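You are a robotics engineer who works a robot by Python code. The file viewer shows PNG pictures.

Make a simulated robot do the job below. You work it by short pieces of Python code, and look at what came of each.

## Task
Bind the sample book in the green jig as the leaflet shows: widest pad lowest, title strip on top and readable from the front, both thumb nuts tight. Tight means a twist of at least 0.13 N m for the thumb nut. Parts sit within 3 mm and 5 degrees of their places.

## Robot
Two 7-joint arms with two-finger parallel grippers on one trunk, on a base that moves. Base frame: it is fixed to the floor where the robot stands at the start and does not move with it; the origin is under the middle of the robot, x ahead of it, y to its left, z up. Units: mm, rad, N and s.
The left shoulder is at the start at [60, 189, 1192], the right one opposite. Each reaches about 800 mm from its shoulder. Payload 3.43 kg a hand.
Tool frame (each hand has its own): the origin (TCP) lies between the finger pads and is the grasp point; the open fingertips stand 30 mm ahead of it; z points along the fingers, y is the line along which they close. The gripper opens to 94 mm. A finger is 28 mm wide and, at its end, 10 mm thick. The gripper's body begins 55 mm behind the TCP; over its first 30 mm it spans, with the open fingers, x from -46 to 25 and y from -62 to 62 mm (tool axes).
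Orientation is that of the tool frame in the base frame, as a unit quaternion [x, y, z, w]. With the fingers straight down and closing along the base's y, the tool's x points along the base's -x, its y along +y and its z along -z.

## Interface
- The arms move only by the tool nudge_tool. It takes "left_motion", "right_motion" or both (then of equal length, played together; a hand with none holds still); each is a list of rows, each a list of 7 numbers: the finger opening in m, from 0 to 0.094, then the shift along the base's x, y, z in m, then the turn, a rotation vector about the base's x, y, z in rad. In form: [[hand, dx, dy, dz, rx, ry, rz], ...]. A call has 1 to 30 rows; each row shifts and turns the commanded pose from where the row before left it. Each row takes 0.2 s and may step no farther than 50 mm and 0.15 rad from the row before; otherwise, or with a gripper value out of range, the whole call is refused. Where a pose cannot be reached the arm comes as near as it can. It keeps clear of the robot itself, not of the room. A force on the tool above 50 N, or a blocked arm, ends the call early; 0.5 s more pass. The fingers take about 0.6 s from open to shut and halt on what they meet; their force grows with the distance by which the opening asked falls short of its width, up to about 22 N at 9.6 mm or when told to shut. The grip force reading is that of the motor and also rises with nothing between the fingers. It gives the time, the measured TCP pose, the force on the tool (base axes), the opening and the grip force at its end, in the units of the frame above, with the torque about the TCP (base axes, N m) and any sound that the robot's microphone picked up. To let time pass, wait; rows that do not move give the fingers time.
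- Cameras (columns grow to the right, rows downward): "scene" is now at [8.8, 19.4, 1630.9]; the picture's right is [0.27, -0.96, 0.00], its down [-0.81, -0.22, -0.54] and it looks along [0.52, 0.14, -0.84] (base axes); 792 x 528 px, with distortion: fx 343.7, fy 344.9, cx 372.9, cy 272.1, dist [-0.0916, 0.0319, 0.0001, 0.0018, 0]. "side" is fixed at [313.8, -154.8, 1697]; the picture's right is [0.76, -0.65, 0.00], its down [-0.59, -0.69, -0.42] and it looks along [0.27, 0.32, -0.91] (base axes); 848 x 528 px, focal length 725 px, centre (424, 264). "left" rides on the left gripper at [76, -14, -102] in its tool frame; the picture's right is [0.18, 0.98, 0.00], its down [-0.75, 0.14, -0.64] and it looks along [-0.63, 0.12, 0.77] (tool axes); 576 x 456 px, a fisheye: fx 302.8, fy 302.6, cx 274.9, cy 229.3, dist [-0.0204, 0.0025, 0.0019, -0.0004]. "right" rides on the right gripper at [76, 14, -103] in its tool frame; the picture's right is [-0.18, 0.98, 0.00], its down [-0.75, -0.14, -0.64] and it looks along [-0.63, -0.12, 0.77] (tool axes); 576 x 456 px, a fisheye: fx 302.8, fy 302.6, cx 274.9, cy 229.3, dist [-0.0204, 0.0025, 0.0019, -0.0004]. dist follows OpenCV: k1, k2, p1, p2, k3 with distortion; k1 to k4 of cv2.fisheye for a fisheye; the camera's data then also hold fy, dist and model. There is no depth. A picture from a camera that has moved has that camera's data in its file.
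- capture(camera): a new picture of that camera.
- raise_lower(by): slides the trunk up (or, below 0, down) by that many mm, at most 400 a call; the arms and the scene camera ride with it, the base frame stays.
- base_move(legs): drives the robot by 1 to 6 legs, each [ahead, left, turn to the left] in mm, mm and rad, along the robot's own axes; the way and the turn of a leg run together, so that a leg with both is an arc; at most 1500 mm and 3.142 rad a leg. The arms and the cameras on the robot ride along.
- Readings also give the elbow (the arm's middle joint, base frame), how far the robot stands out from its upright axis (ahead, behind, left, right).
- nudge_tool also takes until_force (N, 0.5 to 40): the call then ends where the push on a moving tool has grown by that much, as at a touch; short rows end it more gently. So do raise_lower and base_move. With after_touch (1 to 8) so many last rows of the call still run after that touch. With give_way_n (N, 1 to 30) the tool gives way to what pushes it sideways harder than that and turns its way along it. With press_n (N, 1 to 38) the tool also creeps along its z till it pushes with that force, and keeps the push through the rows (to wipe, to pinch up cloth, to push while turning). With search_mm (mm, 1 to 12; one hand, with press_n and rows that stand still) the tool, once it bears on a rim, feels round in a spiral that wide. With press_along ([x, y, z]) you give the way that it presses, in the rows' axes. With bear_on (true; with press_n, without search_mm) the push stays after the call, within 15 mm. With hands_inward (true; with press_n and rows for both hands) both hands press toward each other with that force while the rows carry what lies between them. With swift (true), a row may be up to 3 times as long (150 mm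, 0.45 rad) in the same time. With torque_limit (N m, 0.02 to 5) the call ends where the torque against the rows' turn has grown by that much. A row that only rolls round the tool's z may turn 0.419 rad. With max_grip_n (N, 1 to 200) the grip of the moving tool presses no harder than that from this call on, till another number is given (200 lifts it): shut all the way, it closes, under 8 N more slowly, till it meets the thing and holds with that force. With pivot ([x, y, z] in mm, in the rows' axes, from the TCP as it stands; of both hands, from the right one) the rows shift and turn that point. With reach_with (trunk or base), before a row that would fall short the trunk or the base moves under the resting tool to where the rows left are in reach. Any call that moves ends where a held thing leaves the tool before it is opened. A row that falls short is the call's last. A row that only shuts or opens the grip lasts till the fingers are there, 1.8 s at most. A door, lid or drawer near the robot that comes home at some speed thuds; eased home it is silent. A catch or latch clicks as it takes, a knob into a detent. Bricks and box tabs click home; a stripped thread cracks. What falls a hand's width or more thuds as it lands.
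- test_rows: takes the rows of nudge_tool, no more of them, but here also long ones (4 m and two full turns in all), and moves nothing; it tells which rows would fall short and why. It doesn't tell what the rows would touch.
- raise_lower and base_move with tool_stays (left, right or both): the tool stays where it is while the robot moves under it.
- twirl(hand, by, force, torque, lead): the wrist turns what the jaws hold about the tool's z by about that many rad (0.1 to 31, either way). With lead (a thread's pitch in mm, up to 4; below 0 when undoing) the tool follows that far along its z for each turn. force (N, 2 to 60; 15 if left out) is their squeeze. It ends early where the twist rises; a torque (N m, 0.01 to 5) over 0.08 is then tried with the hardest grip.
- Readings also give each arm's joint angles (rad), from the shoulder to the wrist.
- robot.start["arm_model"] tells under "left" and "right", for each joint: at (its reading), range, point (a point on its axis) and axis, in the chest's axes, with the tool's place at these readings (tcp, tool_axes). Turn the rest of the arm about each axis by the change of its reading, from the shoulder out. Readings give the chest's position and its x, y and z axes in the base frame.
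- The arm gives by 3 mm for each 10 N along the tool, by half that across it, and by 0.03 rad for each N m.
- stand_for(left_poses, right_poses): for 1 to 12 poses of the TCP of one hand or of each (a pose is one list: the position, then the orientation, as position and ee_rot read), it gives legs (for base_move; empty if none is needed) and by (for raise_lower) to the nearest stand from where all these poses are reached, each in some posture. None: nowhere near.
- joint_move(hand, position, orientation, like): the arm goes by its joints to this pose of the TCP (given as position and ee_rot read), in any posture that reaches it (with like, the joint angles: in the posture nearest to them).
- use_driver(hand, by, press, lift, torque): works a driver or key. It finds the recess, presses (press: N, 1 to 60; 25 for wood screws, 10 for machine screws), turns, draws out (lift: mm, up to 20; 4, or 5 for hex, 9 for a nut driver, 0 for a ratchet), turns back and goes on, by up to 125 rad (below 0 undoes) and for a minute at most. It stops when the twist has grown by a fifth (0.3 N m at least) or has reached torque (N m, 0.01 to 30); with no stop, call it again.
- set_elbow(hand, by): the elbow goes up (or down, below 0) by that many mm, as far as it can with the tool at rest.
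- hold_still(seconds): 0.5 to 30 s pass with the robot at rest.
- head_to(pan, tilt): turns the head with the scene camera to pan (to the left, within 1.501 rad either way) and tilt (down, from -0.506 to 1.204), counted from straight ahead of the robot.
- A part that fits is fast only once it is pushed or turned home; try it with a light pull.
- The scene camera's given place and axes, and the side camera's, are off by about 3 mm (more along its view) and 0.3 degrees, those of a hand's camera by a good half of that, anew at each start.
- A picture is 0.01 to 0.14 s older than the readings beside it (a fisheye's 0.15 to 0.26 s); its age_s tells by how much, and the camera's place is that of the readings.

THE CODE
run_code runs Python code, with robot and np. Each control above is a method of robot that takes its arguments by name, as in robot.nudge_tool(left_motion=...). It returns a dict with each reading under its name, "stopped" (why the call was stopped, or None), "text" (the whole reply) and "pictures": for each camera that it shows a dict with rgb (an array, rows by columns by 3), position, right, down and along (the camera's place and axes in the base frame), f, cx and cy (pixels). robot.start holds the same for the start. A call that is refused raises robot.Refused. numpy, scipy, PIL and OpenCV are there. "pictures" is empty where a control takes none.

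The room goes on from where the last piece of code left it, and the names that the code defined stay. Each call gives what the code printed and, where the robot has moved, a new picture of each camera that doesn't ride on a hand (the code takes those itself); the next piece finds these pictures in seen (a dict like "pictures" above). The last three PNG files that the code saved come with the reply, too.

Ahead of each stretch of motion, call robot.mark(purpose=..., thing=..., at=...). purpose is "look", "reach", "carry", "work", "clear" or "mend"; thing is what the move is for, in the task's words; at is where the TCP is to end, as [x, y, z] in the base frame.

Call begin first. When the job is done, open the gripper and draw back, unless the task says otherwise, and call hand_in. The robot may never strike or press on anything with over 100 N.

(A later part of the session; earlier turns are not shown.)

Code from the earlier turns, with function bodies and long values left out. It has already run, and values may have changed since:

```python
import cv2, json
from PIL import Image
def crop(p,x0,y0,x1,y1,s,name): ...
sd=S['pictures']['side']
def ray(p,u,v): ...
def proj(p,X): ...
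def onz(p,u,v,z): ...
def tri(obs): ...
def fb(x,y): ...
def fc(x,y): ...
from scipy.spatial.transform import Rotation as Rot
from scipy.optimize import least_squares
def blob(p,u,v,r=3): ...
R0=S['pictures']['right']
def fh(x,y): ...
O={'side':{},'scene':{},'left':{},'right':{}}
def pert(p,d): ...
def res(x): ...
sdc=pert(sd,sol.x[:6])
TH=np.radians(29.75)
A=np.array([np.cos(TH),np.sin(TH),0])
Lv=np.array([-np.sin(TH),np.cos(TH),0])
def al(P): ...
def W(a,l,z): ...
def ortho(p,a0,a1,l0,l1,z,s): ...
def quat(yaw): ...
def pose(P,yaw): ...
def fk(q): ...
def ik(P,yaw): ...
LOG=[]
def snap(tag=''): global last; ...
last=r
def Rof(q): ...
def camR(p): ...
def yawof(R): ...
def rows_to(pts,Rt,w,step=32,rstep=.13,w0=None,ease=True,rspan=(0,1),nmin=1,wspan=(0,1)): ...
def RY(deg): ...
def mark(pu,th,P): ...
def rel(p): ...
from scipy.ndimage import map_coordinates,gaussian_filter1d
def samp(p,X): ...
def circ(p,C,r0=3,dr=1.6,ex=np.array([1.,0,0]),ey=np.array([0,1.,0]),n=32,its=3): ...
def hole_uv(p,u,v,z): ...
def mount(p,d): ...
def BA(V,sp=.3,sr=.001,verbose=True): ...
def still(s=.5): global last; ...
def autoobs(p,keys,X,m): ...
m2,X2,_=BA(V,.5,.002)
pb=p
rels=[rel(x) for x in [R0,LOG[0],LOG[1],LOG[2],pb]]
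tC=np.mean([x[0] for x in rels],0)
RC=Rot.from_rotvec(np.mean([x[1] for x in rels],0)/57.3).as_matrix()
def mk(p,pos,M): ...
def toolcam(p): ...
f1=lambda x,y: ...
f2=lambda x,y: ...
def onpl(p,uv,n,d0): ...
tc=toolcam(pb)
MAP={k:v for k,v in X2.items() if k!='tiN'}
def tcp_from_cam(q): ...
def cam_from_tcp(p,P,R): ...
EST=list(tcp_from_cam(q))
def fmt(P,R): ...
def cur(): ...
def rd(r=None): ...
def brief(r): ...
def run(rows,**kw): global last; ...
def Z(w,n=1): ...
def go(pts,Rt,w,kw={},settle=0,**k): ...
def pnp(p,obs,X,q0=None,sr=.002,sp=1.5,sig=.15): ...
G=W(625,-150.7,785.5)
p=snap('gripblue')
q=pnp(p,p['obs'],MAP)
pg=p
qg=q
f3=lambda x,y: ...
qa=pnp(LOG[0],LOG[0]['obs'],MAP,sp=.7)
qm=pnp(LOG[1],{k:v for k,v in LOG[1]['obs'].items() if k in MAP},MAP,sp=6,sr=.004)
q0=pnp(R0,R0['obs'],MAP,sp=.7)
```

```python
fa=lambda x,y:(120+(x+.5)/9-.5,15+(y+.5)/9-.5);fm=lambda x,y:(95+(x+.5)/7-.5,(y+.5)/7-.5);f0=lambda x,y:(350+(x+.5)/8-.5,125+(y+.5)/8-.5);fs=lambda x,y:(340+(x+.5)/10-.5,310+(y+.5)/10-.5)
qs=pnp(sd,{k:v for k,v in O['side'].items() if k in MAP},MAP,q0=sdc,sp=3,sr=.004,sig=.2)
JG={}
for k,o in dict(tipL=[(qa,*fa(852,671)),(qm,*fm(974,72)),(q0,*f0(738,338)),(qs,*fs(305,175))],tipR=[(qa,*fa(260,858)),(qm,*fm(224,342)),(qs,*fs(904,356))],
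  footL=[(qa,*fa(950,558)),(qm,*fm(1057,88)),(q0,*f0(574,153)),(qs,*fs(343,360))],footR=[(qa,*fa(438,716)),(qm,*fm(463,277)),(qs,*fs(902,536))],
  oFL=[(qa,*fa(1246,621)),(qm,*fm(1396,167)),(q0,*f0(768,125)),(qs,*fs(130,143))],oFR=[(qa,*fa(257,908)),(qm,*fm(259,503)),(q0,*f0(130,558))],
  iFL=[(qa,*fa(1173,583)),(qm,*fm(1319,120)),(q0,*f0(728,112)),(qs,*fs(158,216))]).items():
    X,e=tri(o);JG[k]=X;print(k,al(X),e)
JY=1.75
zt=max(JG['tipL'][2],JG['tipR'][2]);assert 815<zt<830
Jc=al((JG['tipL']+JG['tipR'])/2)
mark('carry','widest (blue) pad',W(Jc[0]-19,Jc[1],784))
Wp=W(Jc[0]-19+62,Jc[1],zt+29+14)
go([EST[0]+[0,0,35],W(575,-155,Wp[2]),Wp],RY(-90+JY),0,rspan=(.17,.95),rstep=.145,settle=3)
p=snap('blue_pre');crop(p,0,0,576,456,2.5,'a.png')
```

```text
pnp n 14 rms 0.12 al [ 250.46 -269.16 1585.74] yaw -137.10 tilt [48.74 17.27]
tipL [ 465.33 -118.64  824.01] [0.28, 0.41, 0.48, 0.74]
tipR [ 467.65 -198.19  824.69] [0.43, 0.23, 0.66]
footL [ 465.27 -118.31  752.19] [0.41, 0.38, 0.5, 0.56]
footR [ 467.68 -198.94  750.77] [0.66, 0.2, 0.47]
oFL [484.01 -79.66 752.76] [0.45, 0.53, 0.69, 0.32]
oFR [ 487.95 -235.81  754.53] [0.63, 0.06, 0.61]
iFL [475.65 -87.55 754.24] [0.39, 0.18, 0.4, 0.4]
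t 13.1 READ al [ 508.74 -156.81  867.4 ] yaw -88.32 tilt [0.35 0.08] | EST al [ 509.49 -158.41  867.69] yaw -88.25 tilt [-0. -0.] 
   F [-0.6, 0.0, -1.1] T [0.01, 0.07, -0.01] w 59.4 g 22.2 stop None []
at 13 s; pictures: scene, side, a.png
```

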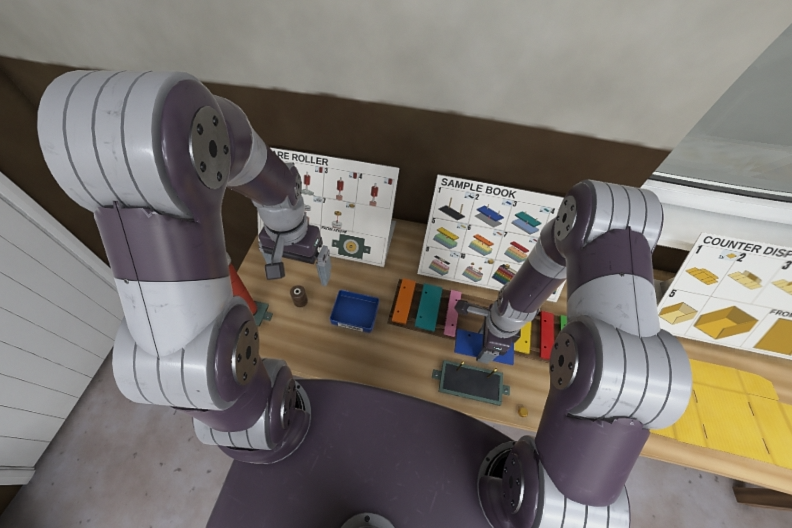

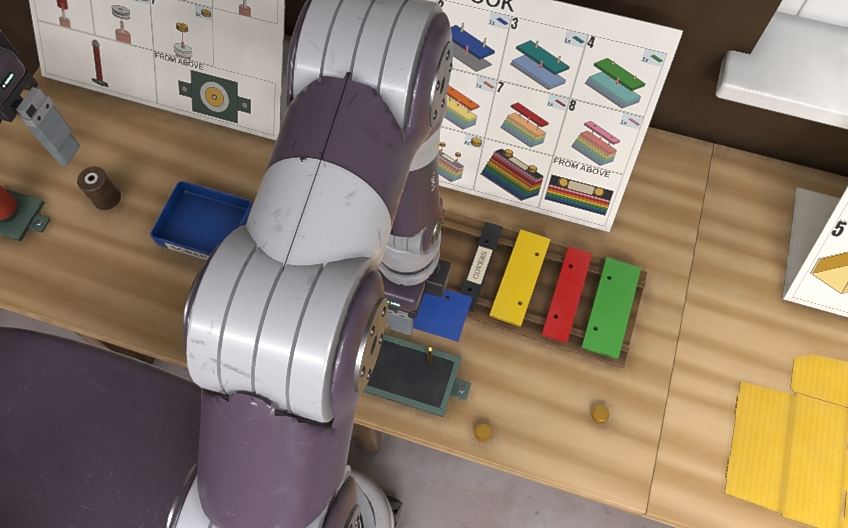

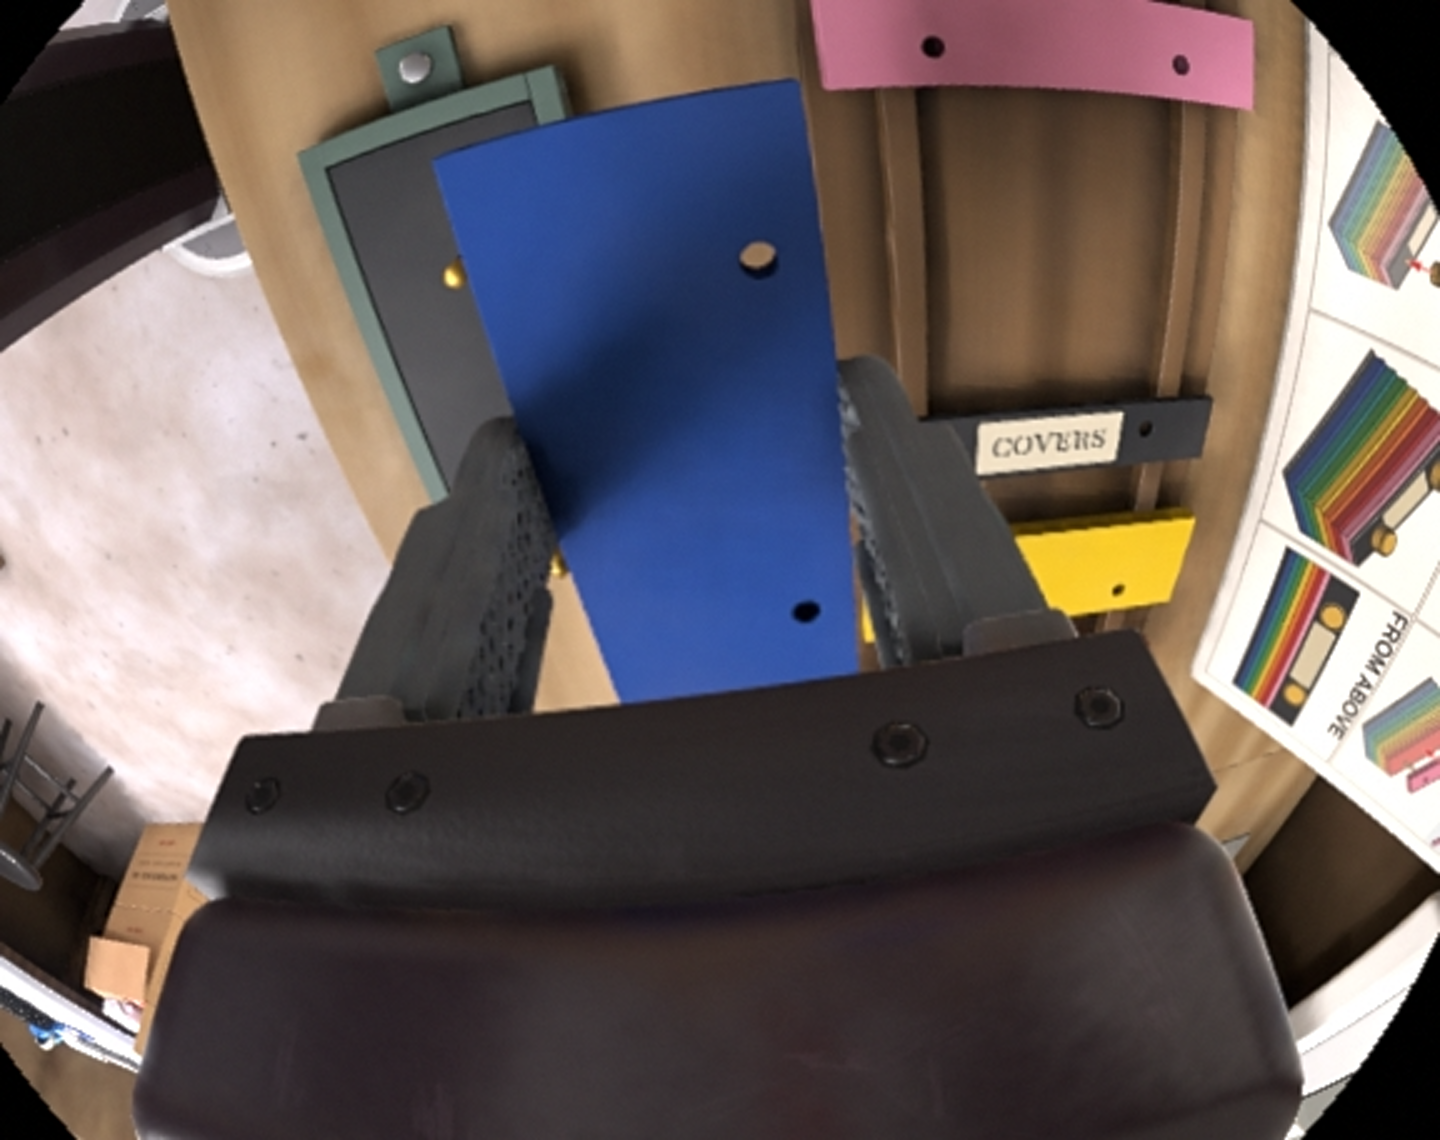

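```python
pp=p
def overlay(q,pts,box,s,name,extra=None):
    x0,y0,x1,y1=box
    c=cv2.resize(np.ascontiguousarray(q['rgb'][y0:y1,x0:x1]),None,fx=s,fy=s,interpolation=cv2.INTER_CUBIC)
    for uv in (proj(q,pts) if len(pts) else []):
        u,v=(uv[0]-x0+.5)*s-.5,(uv[1]-y0+.5)*s-.5;cv2.circle(c,(int(round(u)),int(round(v))),2,(255,0,255),-1)
    if name:Image.fromarray(c).save(name)
    return c
def tiles(q,pts,name,h=14,s=12,nc=4,ov=None):
    T=[];qq=dict(q);qq['rgb']=np.pad(q['rgb'],((60,60),(60,60),(0,0)));qq['cx']=q['cx']+60;qq['cy']=q['cy']+60
    for X in pts:
        u,v=np.clip(np.round(proj(qq,X)[0]).astype(int),h,[qq['rgb'].shape[1]-h,qq['rgb'].shape[0]-h]);T.append(overlay(qq,pts if ov is None else ov,(u-h,v-h,u+h,v+h),s,None))
    while len(T)%nc:T.append(T[0]*0)
    im=np.vstack([np.hstack(T[i:i+nc]) for i in range(0,len(T),nc)])
    if name:Image.fromarray(im).save(name)
    return im
p['obs']={k:hole_uv(p,*fh(*a),763.5)[0] for k,a in dict(piN=(932,46),piF=(1181,64),yeF=(1118,590)).items()}
ob=dict(p['obs']);ob.update(oFL=fh(556,66),iFL=fh(531,101))
q=pnp(p,p['obs'],MAP,q0=cam_from_tcp(p,*EST),sp=3,sr=.002)
print('cam read',fmt(*tcp_from_cam(p)))
tiles(q,[JG[k] for k in('tipL','tipR','oFL','iFL')],'a.png')
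m3,X3,d3=BA([R0,LOG[0],pb,pg,pp],.6,.002)
```

```text
pnp n 3 rms 0.14 al [ 507.51 -159.93  869.36] yaw -88.37 tilt [ 0.02 -0.02]
cam read al [ 508.68 -157.65  868.36] yaw -88.24 tilt [0.3  0.11]
None rms 0.06 [0.23 0.31 0.05] [ 0.08 -0.06  0.05]
afterbase rms 0.13 [-0.4   0.12  0.36] [ 0.02 -0.03  0.05]
overblue3 rms 0.05 [ 0.25  0.94 -0.3 ] [ 0.02  0.02 -0.02]
gripblue rms 0.04 [ 0.06 -1.81 -0.17] [-0.12  0.02  0.01]
blue_pre rms 0.05 [-0.15 -0.16  0.06] [-0.04 -0.01 -0.07]
cost 17.727478144883314 mount [0.22 0.81 0.65] [-0.11  0.06 -0.02] z 763.7056949769668 sig [0.55 1.17 1.34] [0.08 0.1  0.12] 1.7245517033280287
at 13 s; pictures: a.png
```

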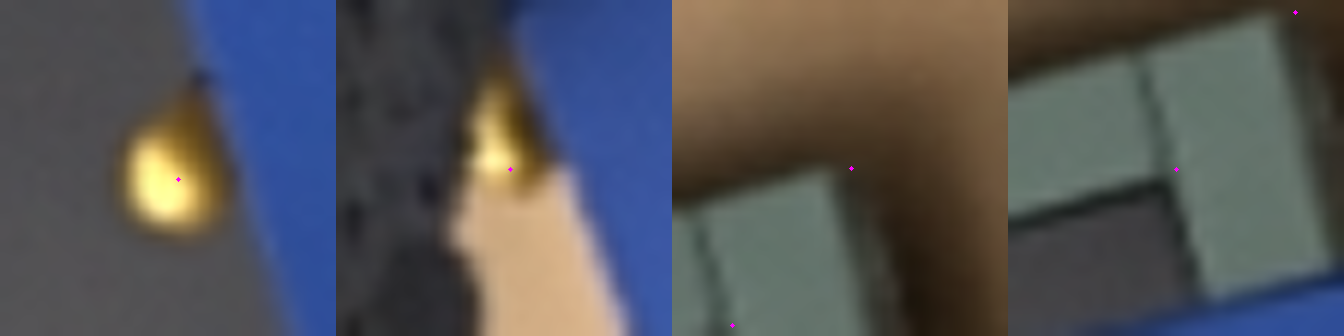

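```python
qp=q
def postpts(T,prof=((0,1.0),(4,2.5),(14,2.5))):
    an=np.linspace(0,2*np.pi,24,endpoint=False)
    return np.array([T+[r*np.cos(a),r*np.sin(a),-d] for d,r in prof for a in an])
def ptile(q,T,h=11,s=16,prof=((0,1.0),(4,2.5),(14,2.5))):
    u,v=np.round(proj(q,T-[0,0,6])[0]).astype(int);u=max(u,h);v=max(v,h)
    c=overlay(q,[T],(u-h,v-h,u+h,v+h),s,None)
    uv=(proj(q,postpts(T,prof))-[u-h,v-h]+.5)*s-.5
    cv2.polylines(c,[cv2.convexHull(np.round(uv).astype(np.int32))],True,(0,255,255),1);return c
def ptiles(qs_,Ts,name,**k): Image.fromarray(np.vstack([np.hstack([ptile(q,T,**k) for q in qs_]) for T in Ts])).save(name)
def posts(a,l,z,yaw):
    d=Rot.from_euler('z',np.radians(yaw)).apply(Lv)*40;return [W(a,l,z)+d,W(a,l,z)-d]
ptiles([qp,qm,qa,q0],posts(466.4,-158.5,826,1.72),'a.png')
```

```text
at 13 s; pictures: a.png
```

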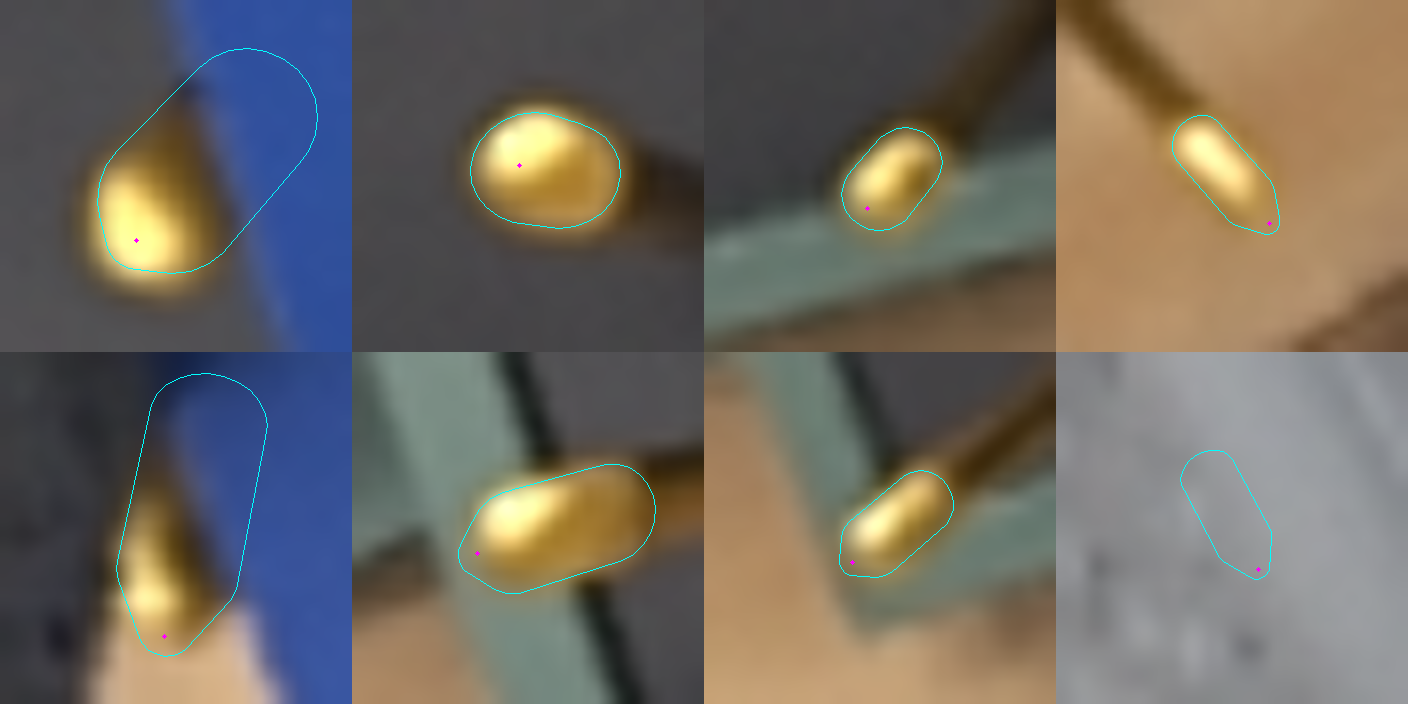

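```python
PT=posts(466.4,-158.6,826,1.72);JY=1.72;PC=(PT[0]+PT[1])/2
Pg,Rg=tcp_from_cam(qg);H=np.array([Rg.inv().apply(MAP[k]-Pg) for k in('blN','blF')]);print(H)
def target(H,zbottom,sgn=-1,th=7):
    d=H[0]-H[1];ang=np.degrees(np.arctan2(d[1],d[0]))
    R=RY(sgn*90+JY+ang);c=R.apply(H.mean(0))
    P=np.r_[PC[:2],zbottom+th]-c
    return P,R
EST[:]=tcp_from_cam(qp)
P,R=target(H,829);print([al(P+R.apply(h)) for h in H],[al(x) for x in PT])
go([P+[0,0,10],P],R,0,step=20)
go([P-[0,0,14]],None,0,step=4,ease=False,kw=dict(until_force=4),settle=2)
p=snap('blue_on');crop(p,0,0,576,456,2.5,'a.png');tiles(toolcam(p),H,'b.png',nc=2,s=16)
```

```text
[[ 39.58  19.14  21.92]
 [-40.42  19.09  21.72]]
[array([ 465.2 , -118.62,  835.9 ]), array([ 467.6 , -198.58,  836.1 ])] [array([ 465.2 , -118.62,  826.  ]), array([ 467.6 , -198.58,  826.  ])]
t 14.6 READ al [ 448.77 -156.75  856.6 ] yaw -88.32 tilt [0.2  0.12] | EST al [ 447.28 -158.77  857.82] yaw -88.25 tilt [-0.  0.] 
   F [0.1, -0.7, -1.4] T [0.03, 0.01, 0.0] w 59.4 g 21.9 stop None []
t 15.9 READ al [ 448.52 -155.57  842.5 ] yaw -88.32 tilt [0.2  0.12] | EST al [ 447.28 -158.77  843.82] yaw -88.25 tilt [-0.  0.] 
   F [0.6, 0.2, -0.6] T [0.0, 0.0, -0.01] w 59.4 g 22.2 stop None []
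at 16 s; pictures: scene, side, a.png, b.png
```

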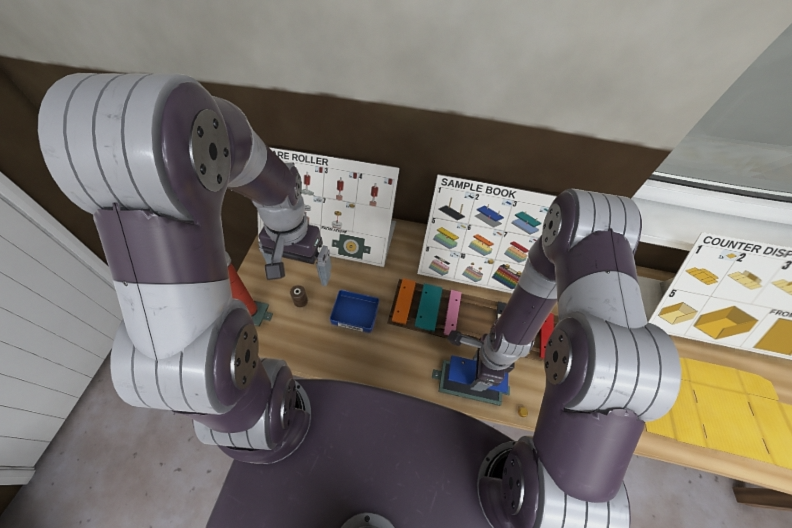

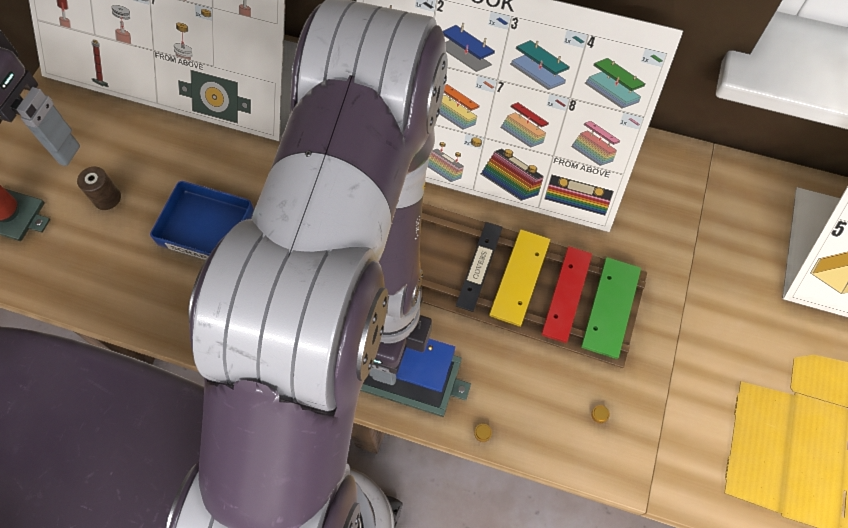

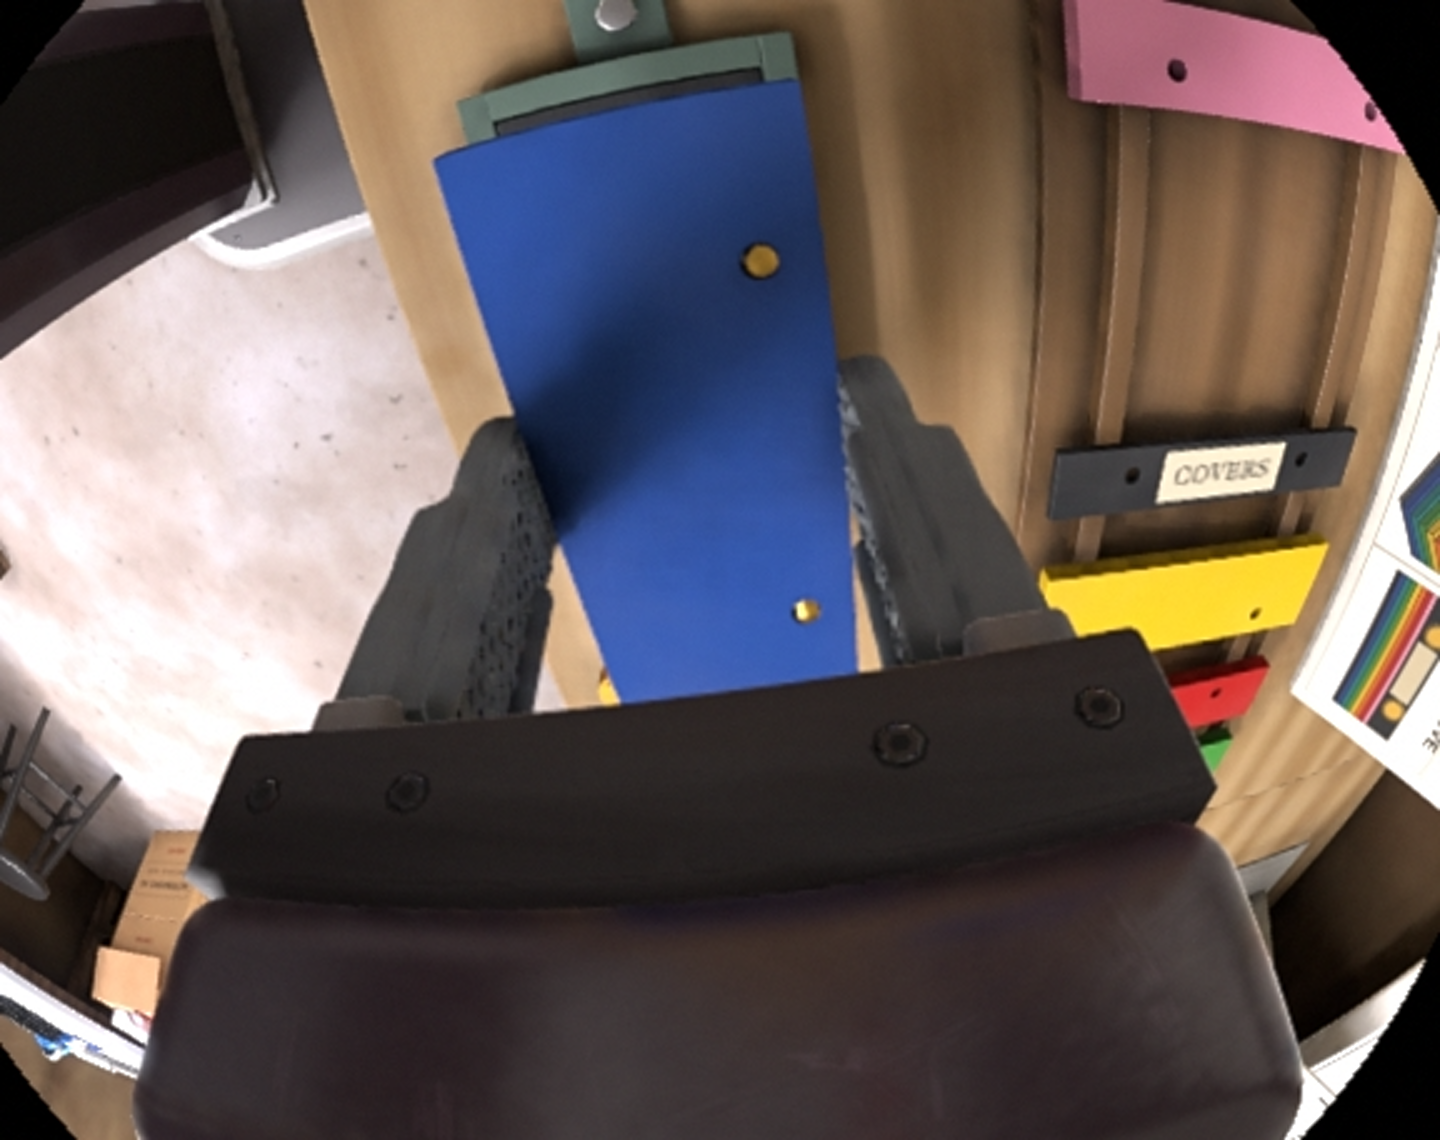

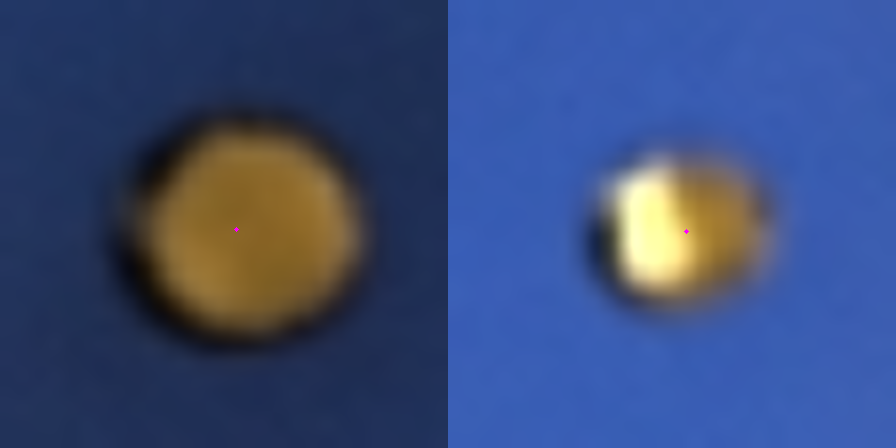

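```python
pon=p;Pon=cur()
ob={k:hole_uv(p,*fh(*a),763.5)[0] for k,a in dict(piN=(1177,69),piF=(1370,110),yeF=(1255,613),reF=(1215,693)).items()}
p['obs']=ob;qon=pnp(p,ob,MAP,q0=cam_from_tcp(p,*EST),sp=2,sr=.002)
P=EST[0].copy();P[2]=778
go([P],None,0,step=5,ease=False,kw=dict(until_force=4))
p=snap('blue_down');crop(p,0,0,576,456,2.5,'a.png')
```

```text
pnp n 4 rms 0.14 al [ 446.8  -158.81  843.5 ] yaw -88.30 tilt [ 0.07 -0.04]
t 19.4 READ al [ 448.2  -156.53  783.1 ] yaw -88.16 tilt [0.51 0.04] | EST al [ 448.2  -156.53  783.1 ] yaw -88.16 tilt [0.51 0.04] 
   F [0.0, -0.4, -1.1] T [0.02, 0.02, -0.01] w 59.4 g 22.2 stop stopped in row 14 (right hand): the force on the tool changed by as much as was asked; the commanded pose now lies on the row's line, as far along as the tool got ["stopped in row 14 (right hand): the force on the tool changed by as much as was asked; the commanded pose now lies on the row's line, as far along as the tool got"]
at 19 s; pictures: scene, side, a.png
```

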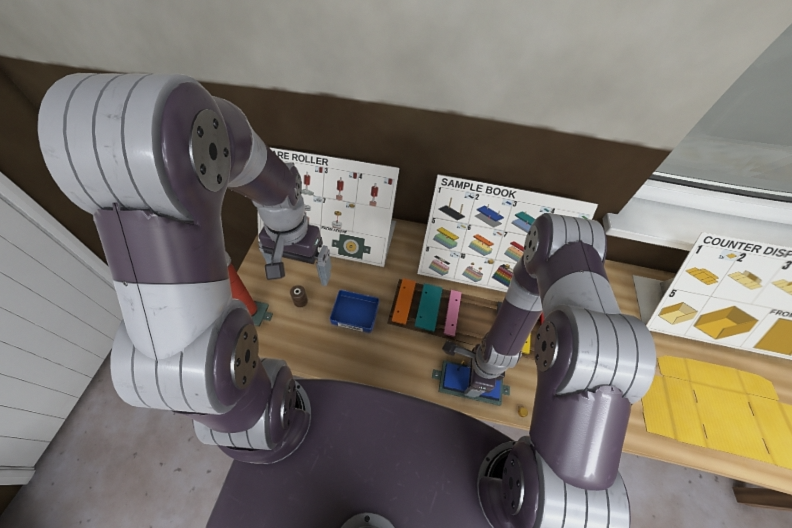

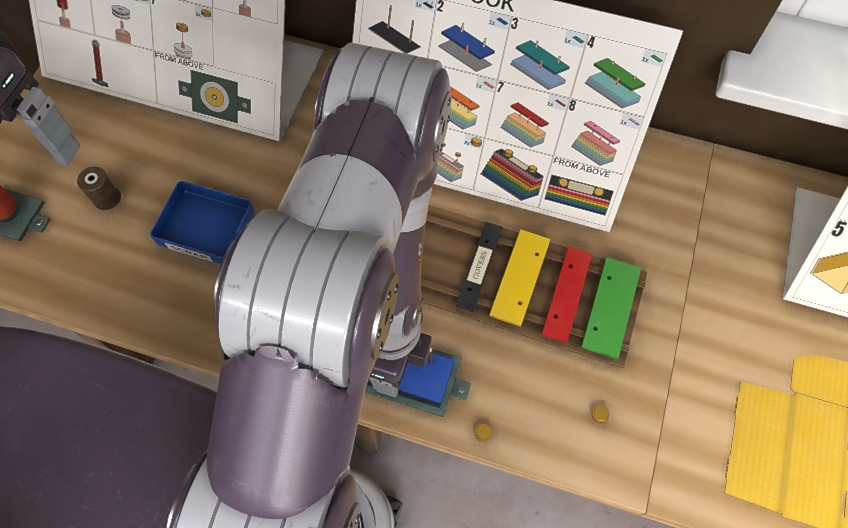

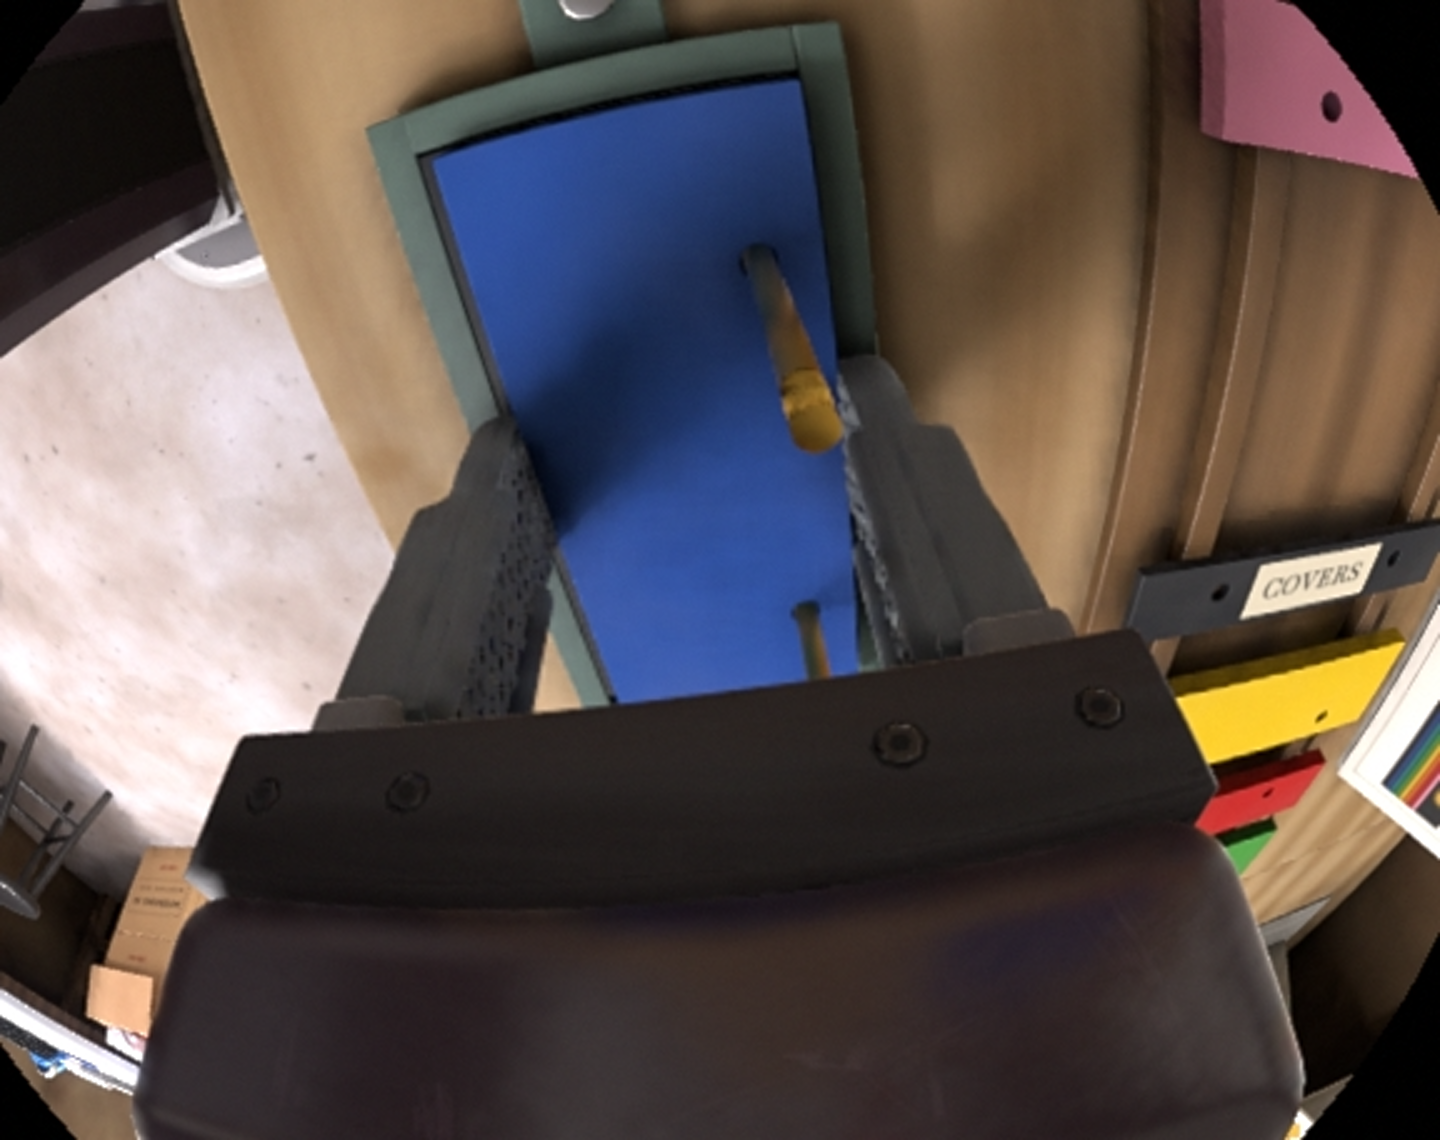

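```python
pdn=p
ob={k:hole_uv(p,*fh(*a),763.5)[0] for k,a in dict(piN=(1331,106),yeF=(1321,716),reF=(1268,792)).items()}
P=tcp_from_cam(qon)[0];P[2]=783.7
p['obs']=ob;qdn=pnp(p,ob,MAP,q0=cam_from_tcp(p,P,Pon[1]),sp=1,sr=.002)
tC=tC-[1.9,0,0];H=H-[1.9,0,0];Hblue=H.copy()
EST[:]=[tcp_from_cam(qdn)[0],Pon[1]]
P=EST[0].copy();P[2]=862
mark('clear','widest (blue) pad',P)
run(Z(73,2)+rows_to([P],None,73,step=28)+Z(73,3))
p=snap('blue_clear');crop(p,0,0,576,456,2.5,'a.png')
```

```text
pnp n 3 rms 0.16 al [ 446.15 -159.34  784.95] yaw -88.19 tilt [ 0.07 -0.12]
t 21.5 READ al [ 448.51 -154.98  860.2 ] yaw -88.16 tilt [-0.04 -0.16] | EST al [ 446.09 -157.44  862.  ] yaw -88.25 tilt [-0.  0.] 
   F [0.0, -0.5, 0.2] T [0.04, 0.04, -0.01] w 73.3 g 0.0 stop None []
at 22 s; pictures: scene, side, a.png
```

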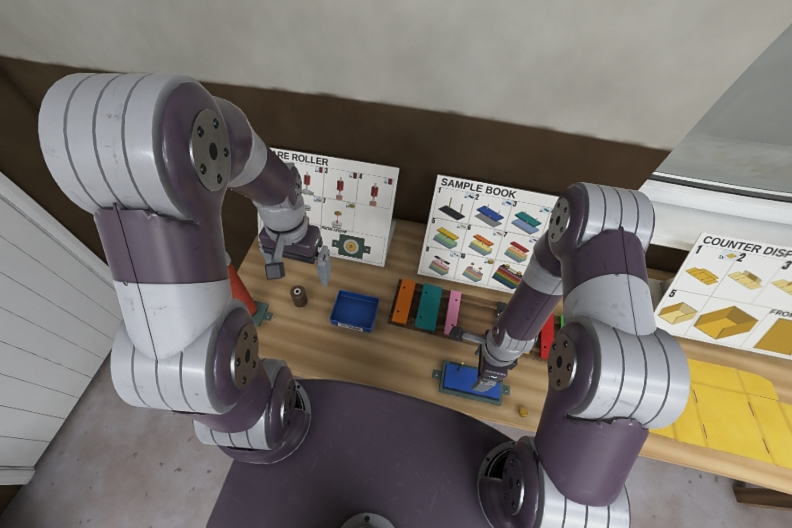

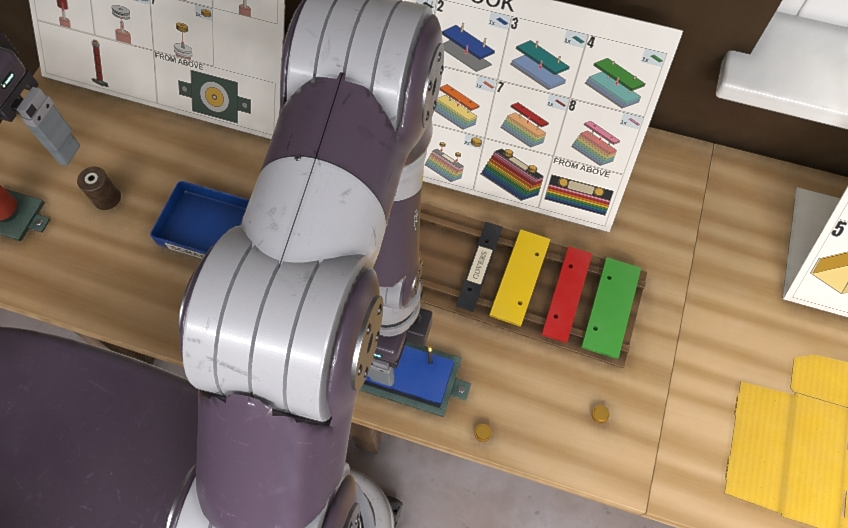

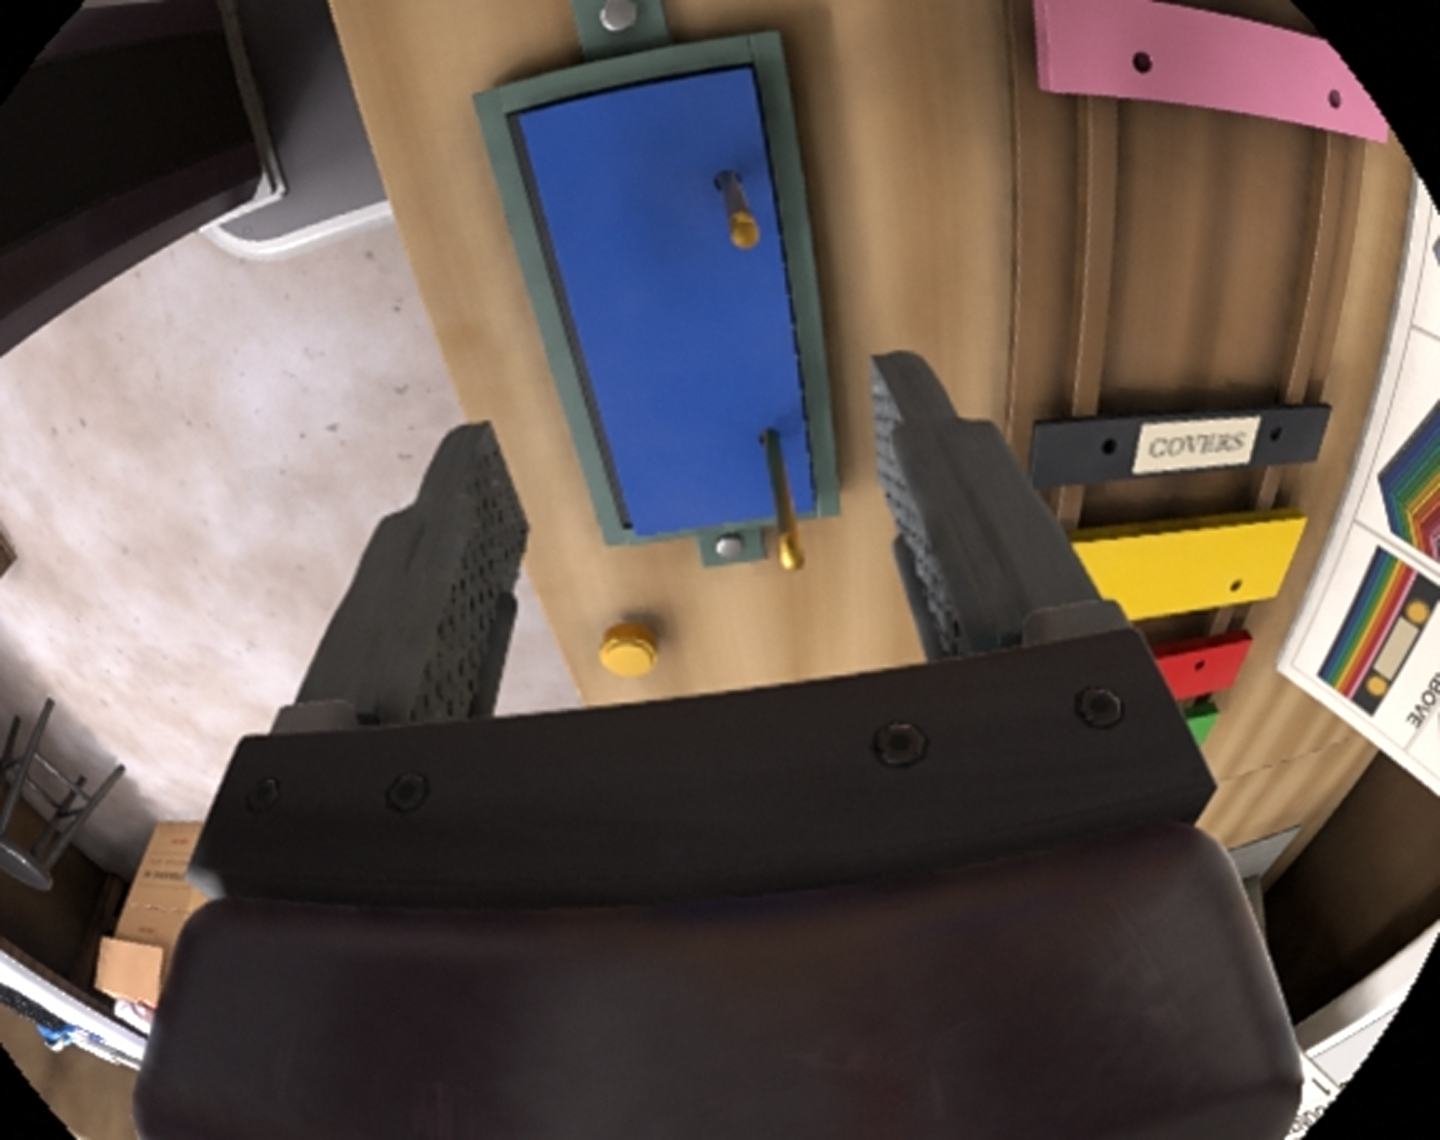

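```python
pcl=p
p['obs']={k:hole_uv(p,*fh(*a),763.5)[0] for k,a in dict(piN=(1142,62),piF=(1334,99),yeF=(1235,585),reF=(1199,665),tiN=(1109,446),tiF=(1275,434)).items()}
qcl=pnp(p,{k:v for k,v in p['obs'].items() if k in MAP},MAP,q0=cam_from_tcp(p,*EST),sp=1,sr=.002)
for pp_,dd in[(pon,dict(tiN=(1131,475),tiF=(1301,459))),(pdn,dict(tiN=(1219,592),tiF=(1393,559))),(pp,dict(tiF=(1145,429))),(pg,dict(tiN=(322,355)))]:
    for k,a in dd.items():pp_['obs'][k]=hole_uv(pp_,*fh(*a),760.5)[0]
JM=np.array([466.4,-158.6,1.72,19.6,-60,78.4,-78.4,753.5]) # a,l,yaw,far,near,left,right,z
def jax(J):
    R=Rot.from_euler('z',np.radians(J[2]));return W(J[0],J[1],J[7]),R.apply(A),R.apply(Lv)
def jedges(q,J,rng=1.6):
    o,U,Vv=jax(J);out=[]
    for e,(n,t,off,lo,hi) in enumerate([(U,Vv,J[3],J[6],J[5]),(-U,Vv,-J[4],J[6],J[5]),(Vv,U,J[5],J[4],J[3]),(-Vv,U,-J[6],J[4],J[3])]):
        if (q['position']-o)@n>off+1.5: continue
        ts=np.arange(lo+3,hi-2.9,2.5)
        if e>=2: ts=ts[np.abs(ts-(lo+hi)/2)>15]
        C=o+n*off+ts[:,None]*t;uv=proj(q,C)
        ok=(uv[:,0]>6)&(uv[:,0]<570)&(uv[:,1]>5)&(uv[:,1]<300);C=C[ok];uv=uv[ok]
        if not len(C):continue
        tg=proj(q,C+t)-uv;tg/=np.linalg.norm(tg,axis=1)[:,None];dn=proj(q,C+n)-uv;sc_=np.abs(dn[:,0]*tg[:,1]-dn[:,1]*tg[:,0])
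        ss=np.linspace(-1,1,61);half=np.minimum(rng+2/sc_,6)
        X=C[:,None,:]+n*(ss[None,:]*half[:,None])[...,None]
        Vs=(samp(q,X)+samp(q,X+.8*t)+samp(q,X-.8*t))/3
        for i in range(len(C)):
            a,b=Vs[i,:6].mean(0),Vs[i,-6:].mean(0)
            if not(1.08<a[1]/max(a[0],1)<1.6 and 1.0<a[1]/max(a[2],1)<1.3 and 1.08<b[0]/max(b[1],1)<1.6 and 1.12<b[1]/max(b[2],1)<2.0):continue
            ch=Vs[i,:,0]-Vs[i,:,1];k0=gaussian_filter1d(ch,3,order=1).argmax();h=int(round(1.8/sc_[i]/half[i]*30))
            if k0-h<0 or k0+h>60:continue
            a,b=Vs[i,k0-h],Vs[i,k0+h];f=(Vs[i,k0-h:k0+h+1]-a)@(b-a)/((b-a)@(b-a));j=np.argmax(f>.5);k=k0-h+j-1+(.5-f[j-1])/(f[j]-f[j-1])
            out.append((e,*proj(q,C[i]+n*half[i]*(k/30-1))[0],sc_[i]))
    return np.array(out).reshape(-1,4)
def camrays(p,uv):
    K=np.array([[p['f'],0,p['cx']],[0,p['fy'],p['cy']],[0,0,1.]])
    n=cv2.fisheye.undistortPoints(np.ascontiguousarray(uv,float)[None],K,np.array(p['dist'],float))[0];return np.c_[n,np.ones(len(n))]
def eres(q,E,rays,J):
    if not len(E):return np.zeros(0)
    o,U,Vv=jax(J);D=rays@np.stack([q['right'],q['down'],q['along']]);X=q['position']+D*((J[7]-q['position'][2])/D[:,2])[:,None]-o
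    e=E[:,0].astype(int);return (np.where(e<2,X@U,X@Vv)-J[3:7][e])*E[:,3]
for q_ in(qcl,qon,qdn,qp,qm,qa):
    E=jedges(q_,JM,2.5);r_=eres(q_,E,camrays(q_,E[:,1:3]),JM)/E[:,3]
    print(q_['tag'],[(e,int((E[:,0]==e).sum()),round(float(np.median(r_[E[:,0]==e])),2),round(float(r_[E[:,0]==e].std()),2)) for e in range(4) if (E[:,0]==e).any()])
ptiles([qcl,qdn,qon],posts(466.4,-158.6,824,1.72),'a.png',h=22,s=10,prof=((0,2.5),(11,2.5)))
crop(pcl,230,238,275,280,16,'b.png')
```

```text
pnp n 4 rms 0.18 al [ 447.38 -157.54  861.05] yaw -88.24 tilt [-0.01 -0.15]
blue_clear [(0, 61, -0.57, 0.18), (2, 18, 0.07, 0.08), (3, 4, -1.29, 0.43)]
blue_on [(0, 3, -0.21, 0.04), (2, 18, 0.26, 0.09)]
blue_down [(0, 24, -0.16, 0.15), (2, 18, 0.2, 0.06)]
blue_pre [(2, 18, 0.15, 0.14)]
mid [(0, 61, 0.03, 0.13), (2, 6, 0.29, 0.06), (3, 15, -0.47, 0.16)]
afterbase [(0, 53, 0.06, 0.18), (1, 61, -2.08, 0.17), (3, 14, -0.6, 0.27)]
at 22 s; pictures: a.png, b.png
```

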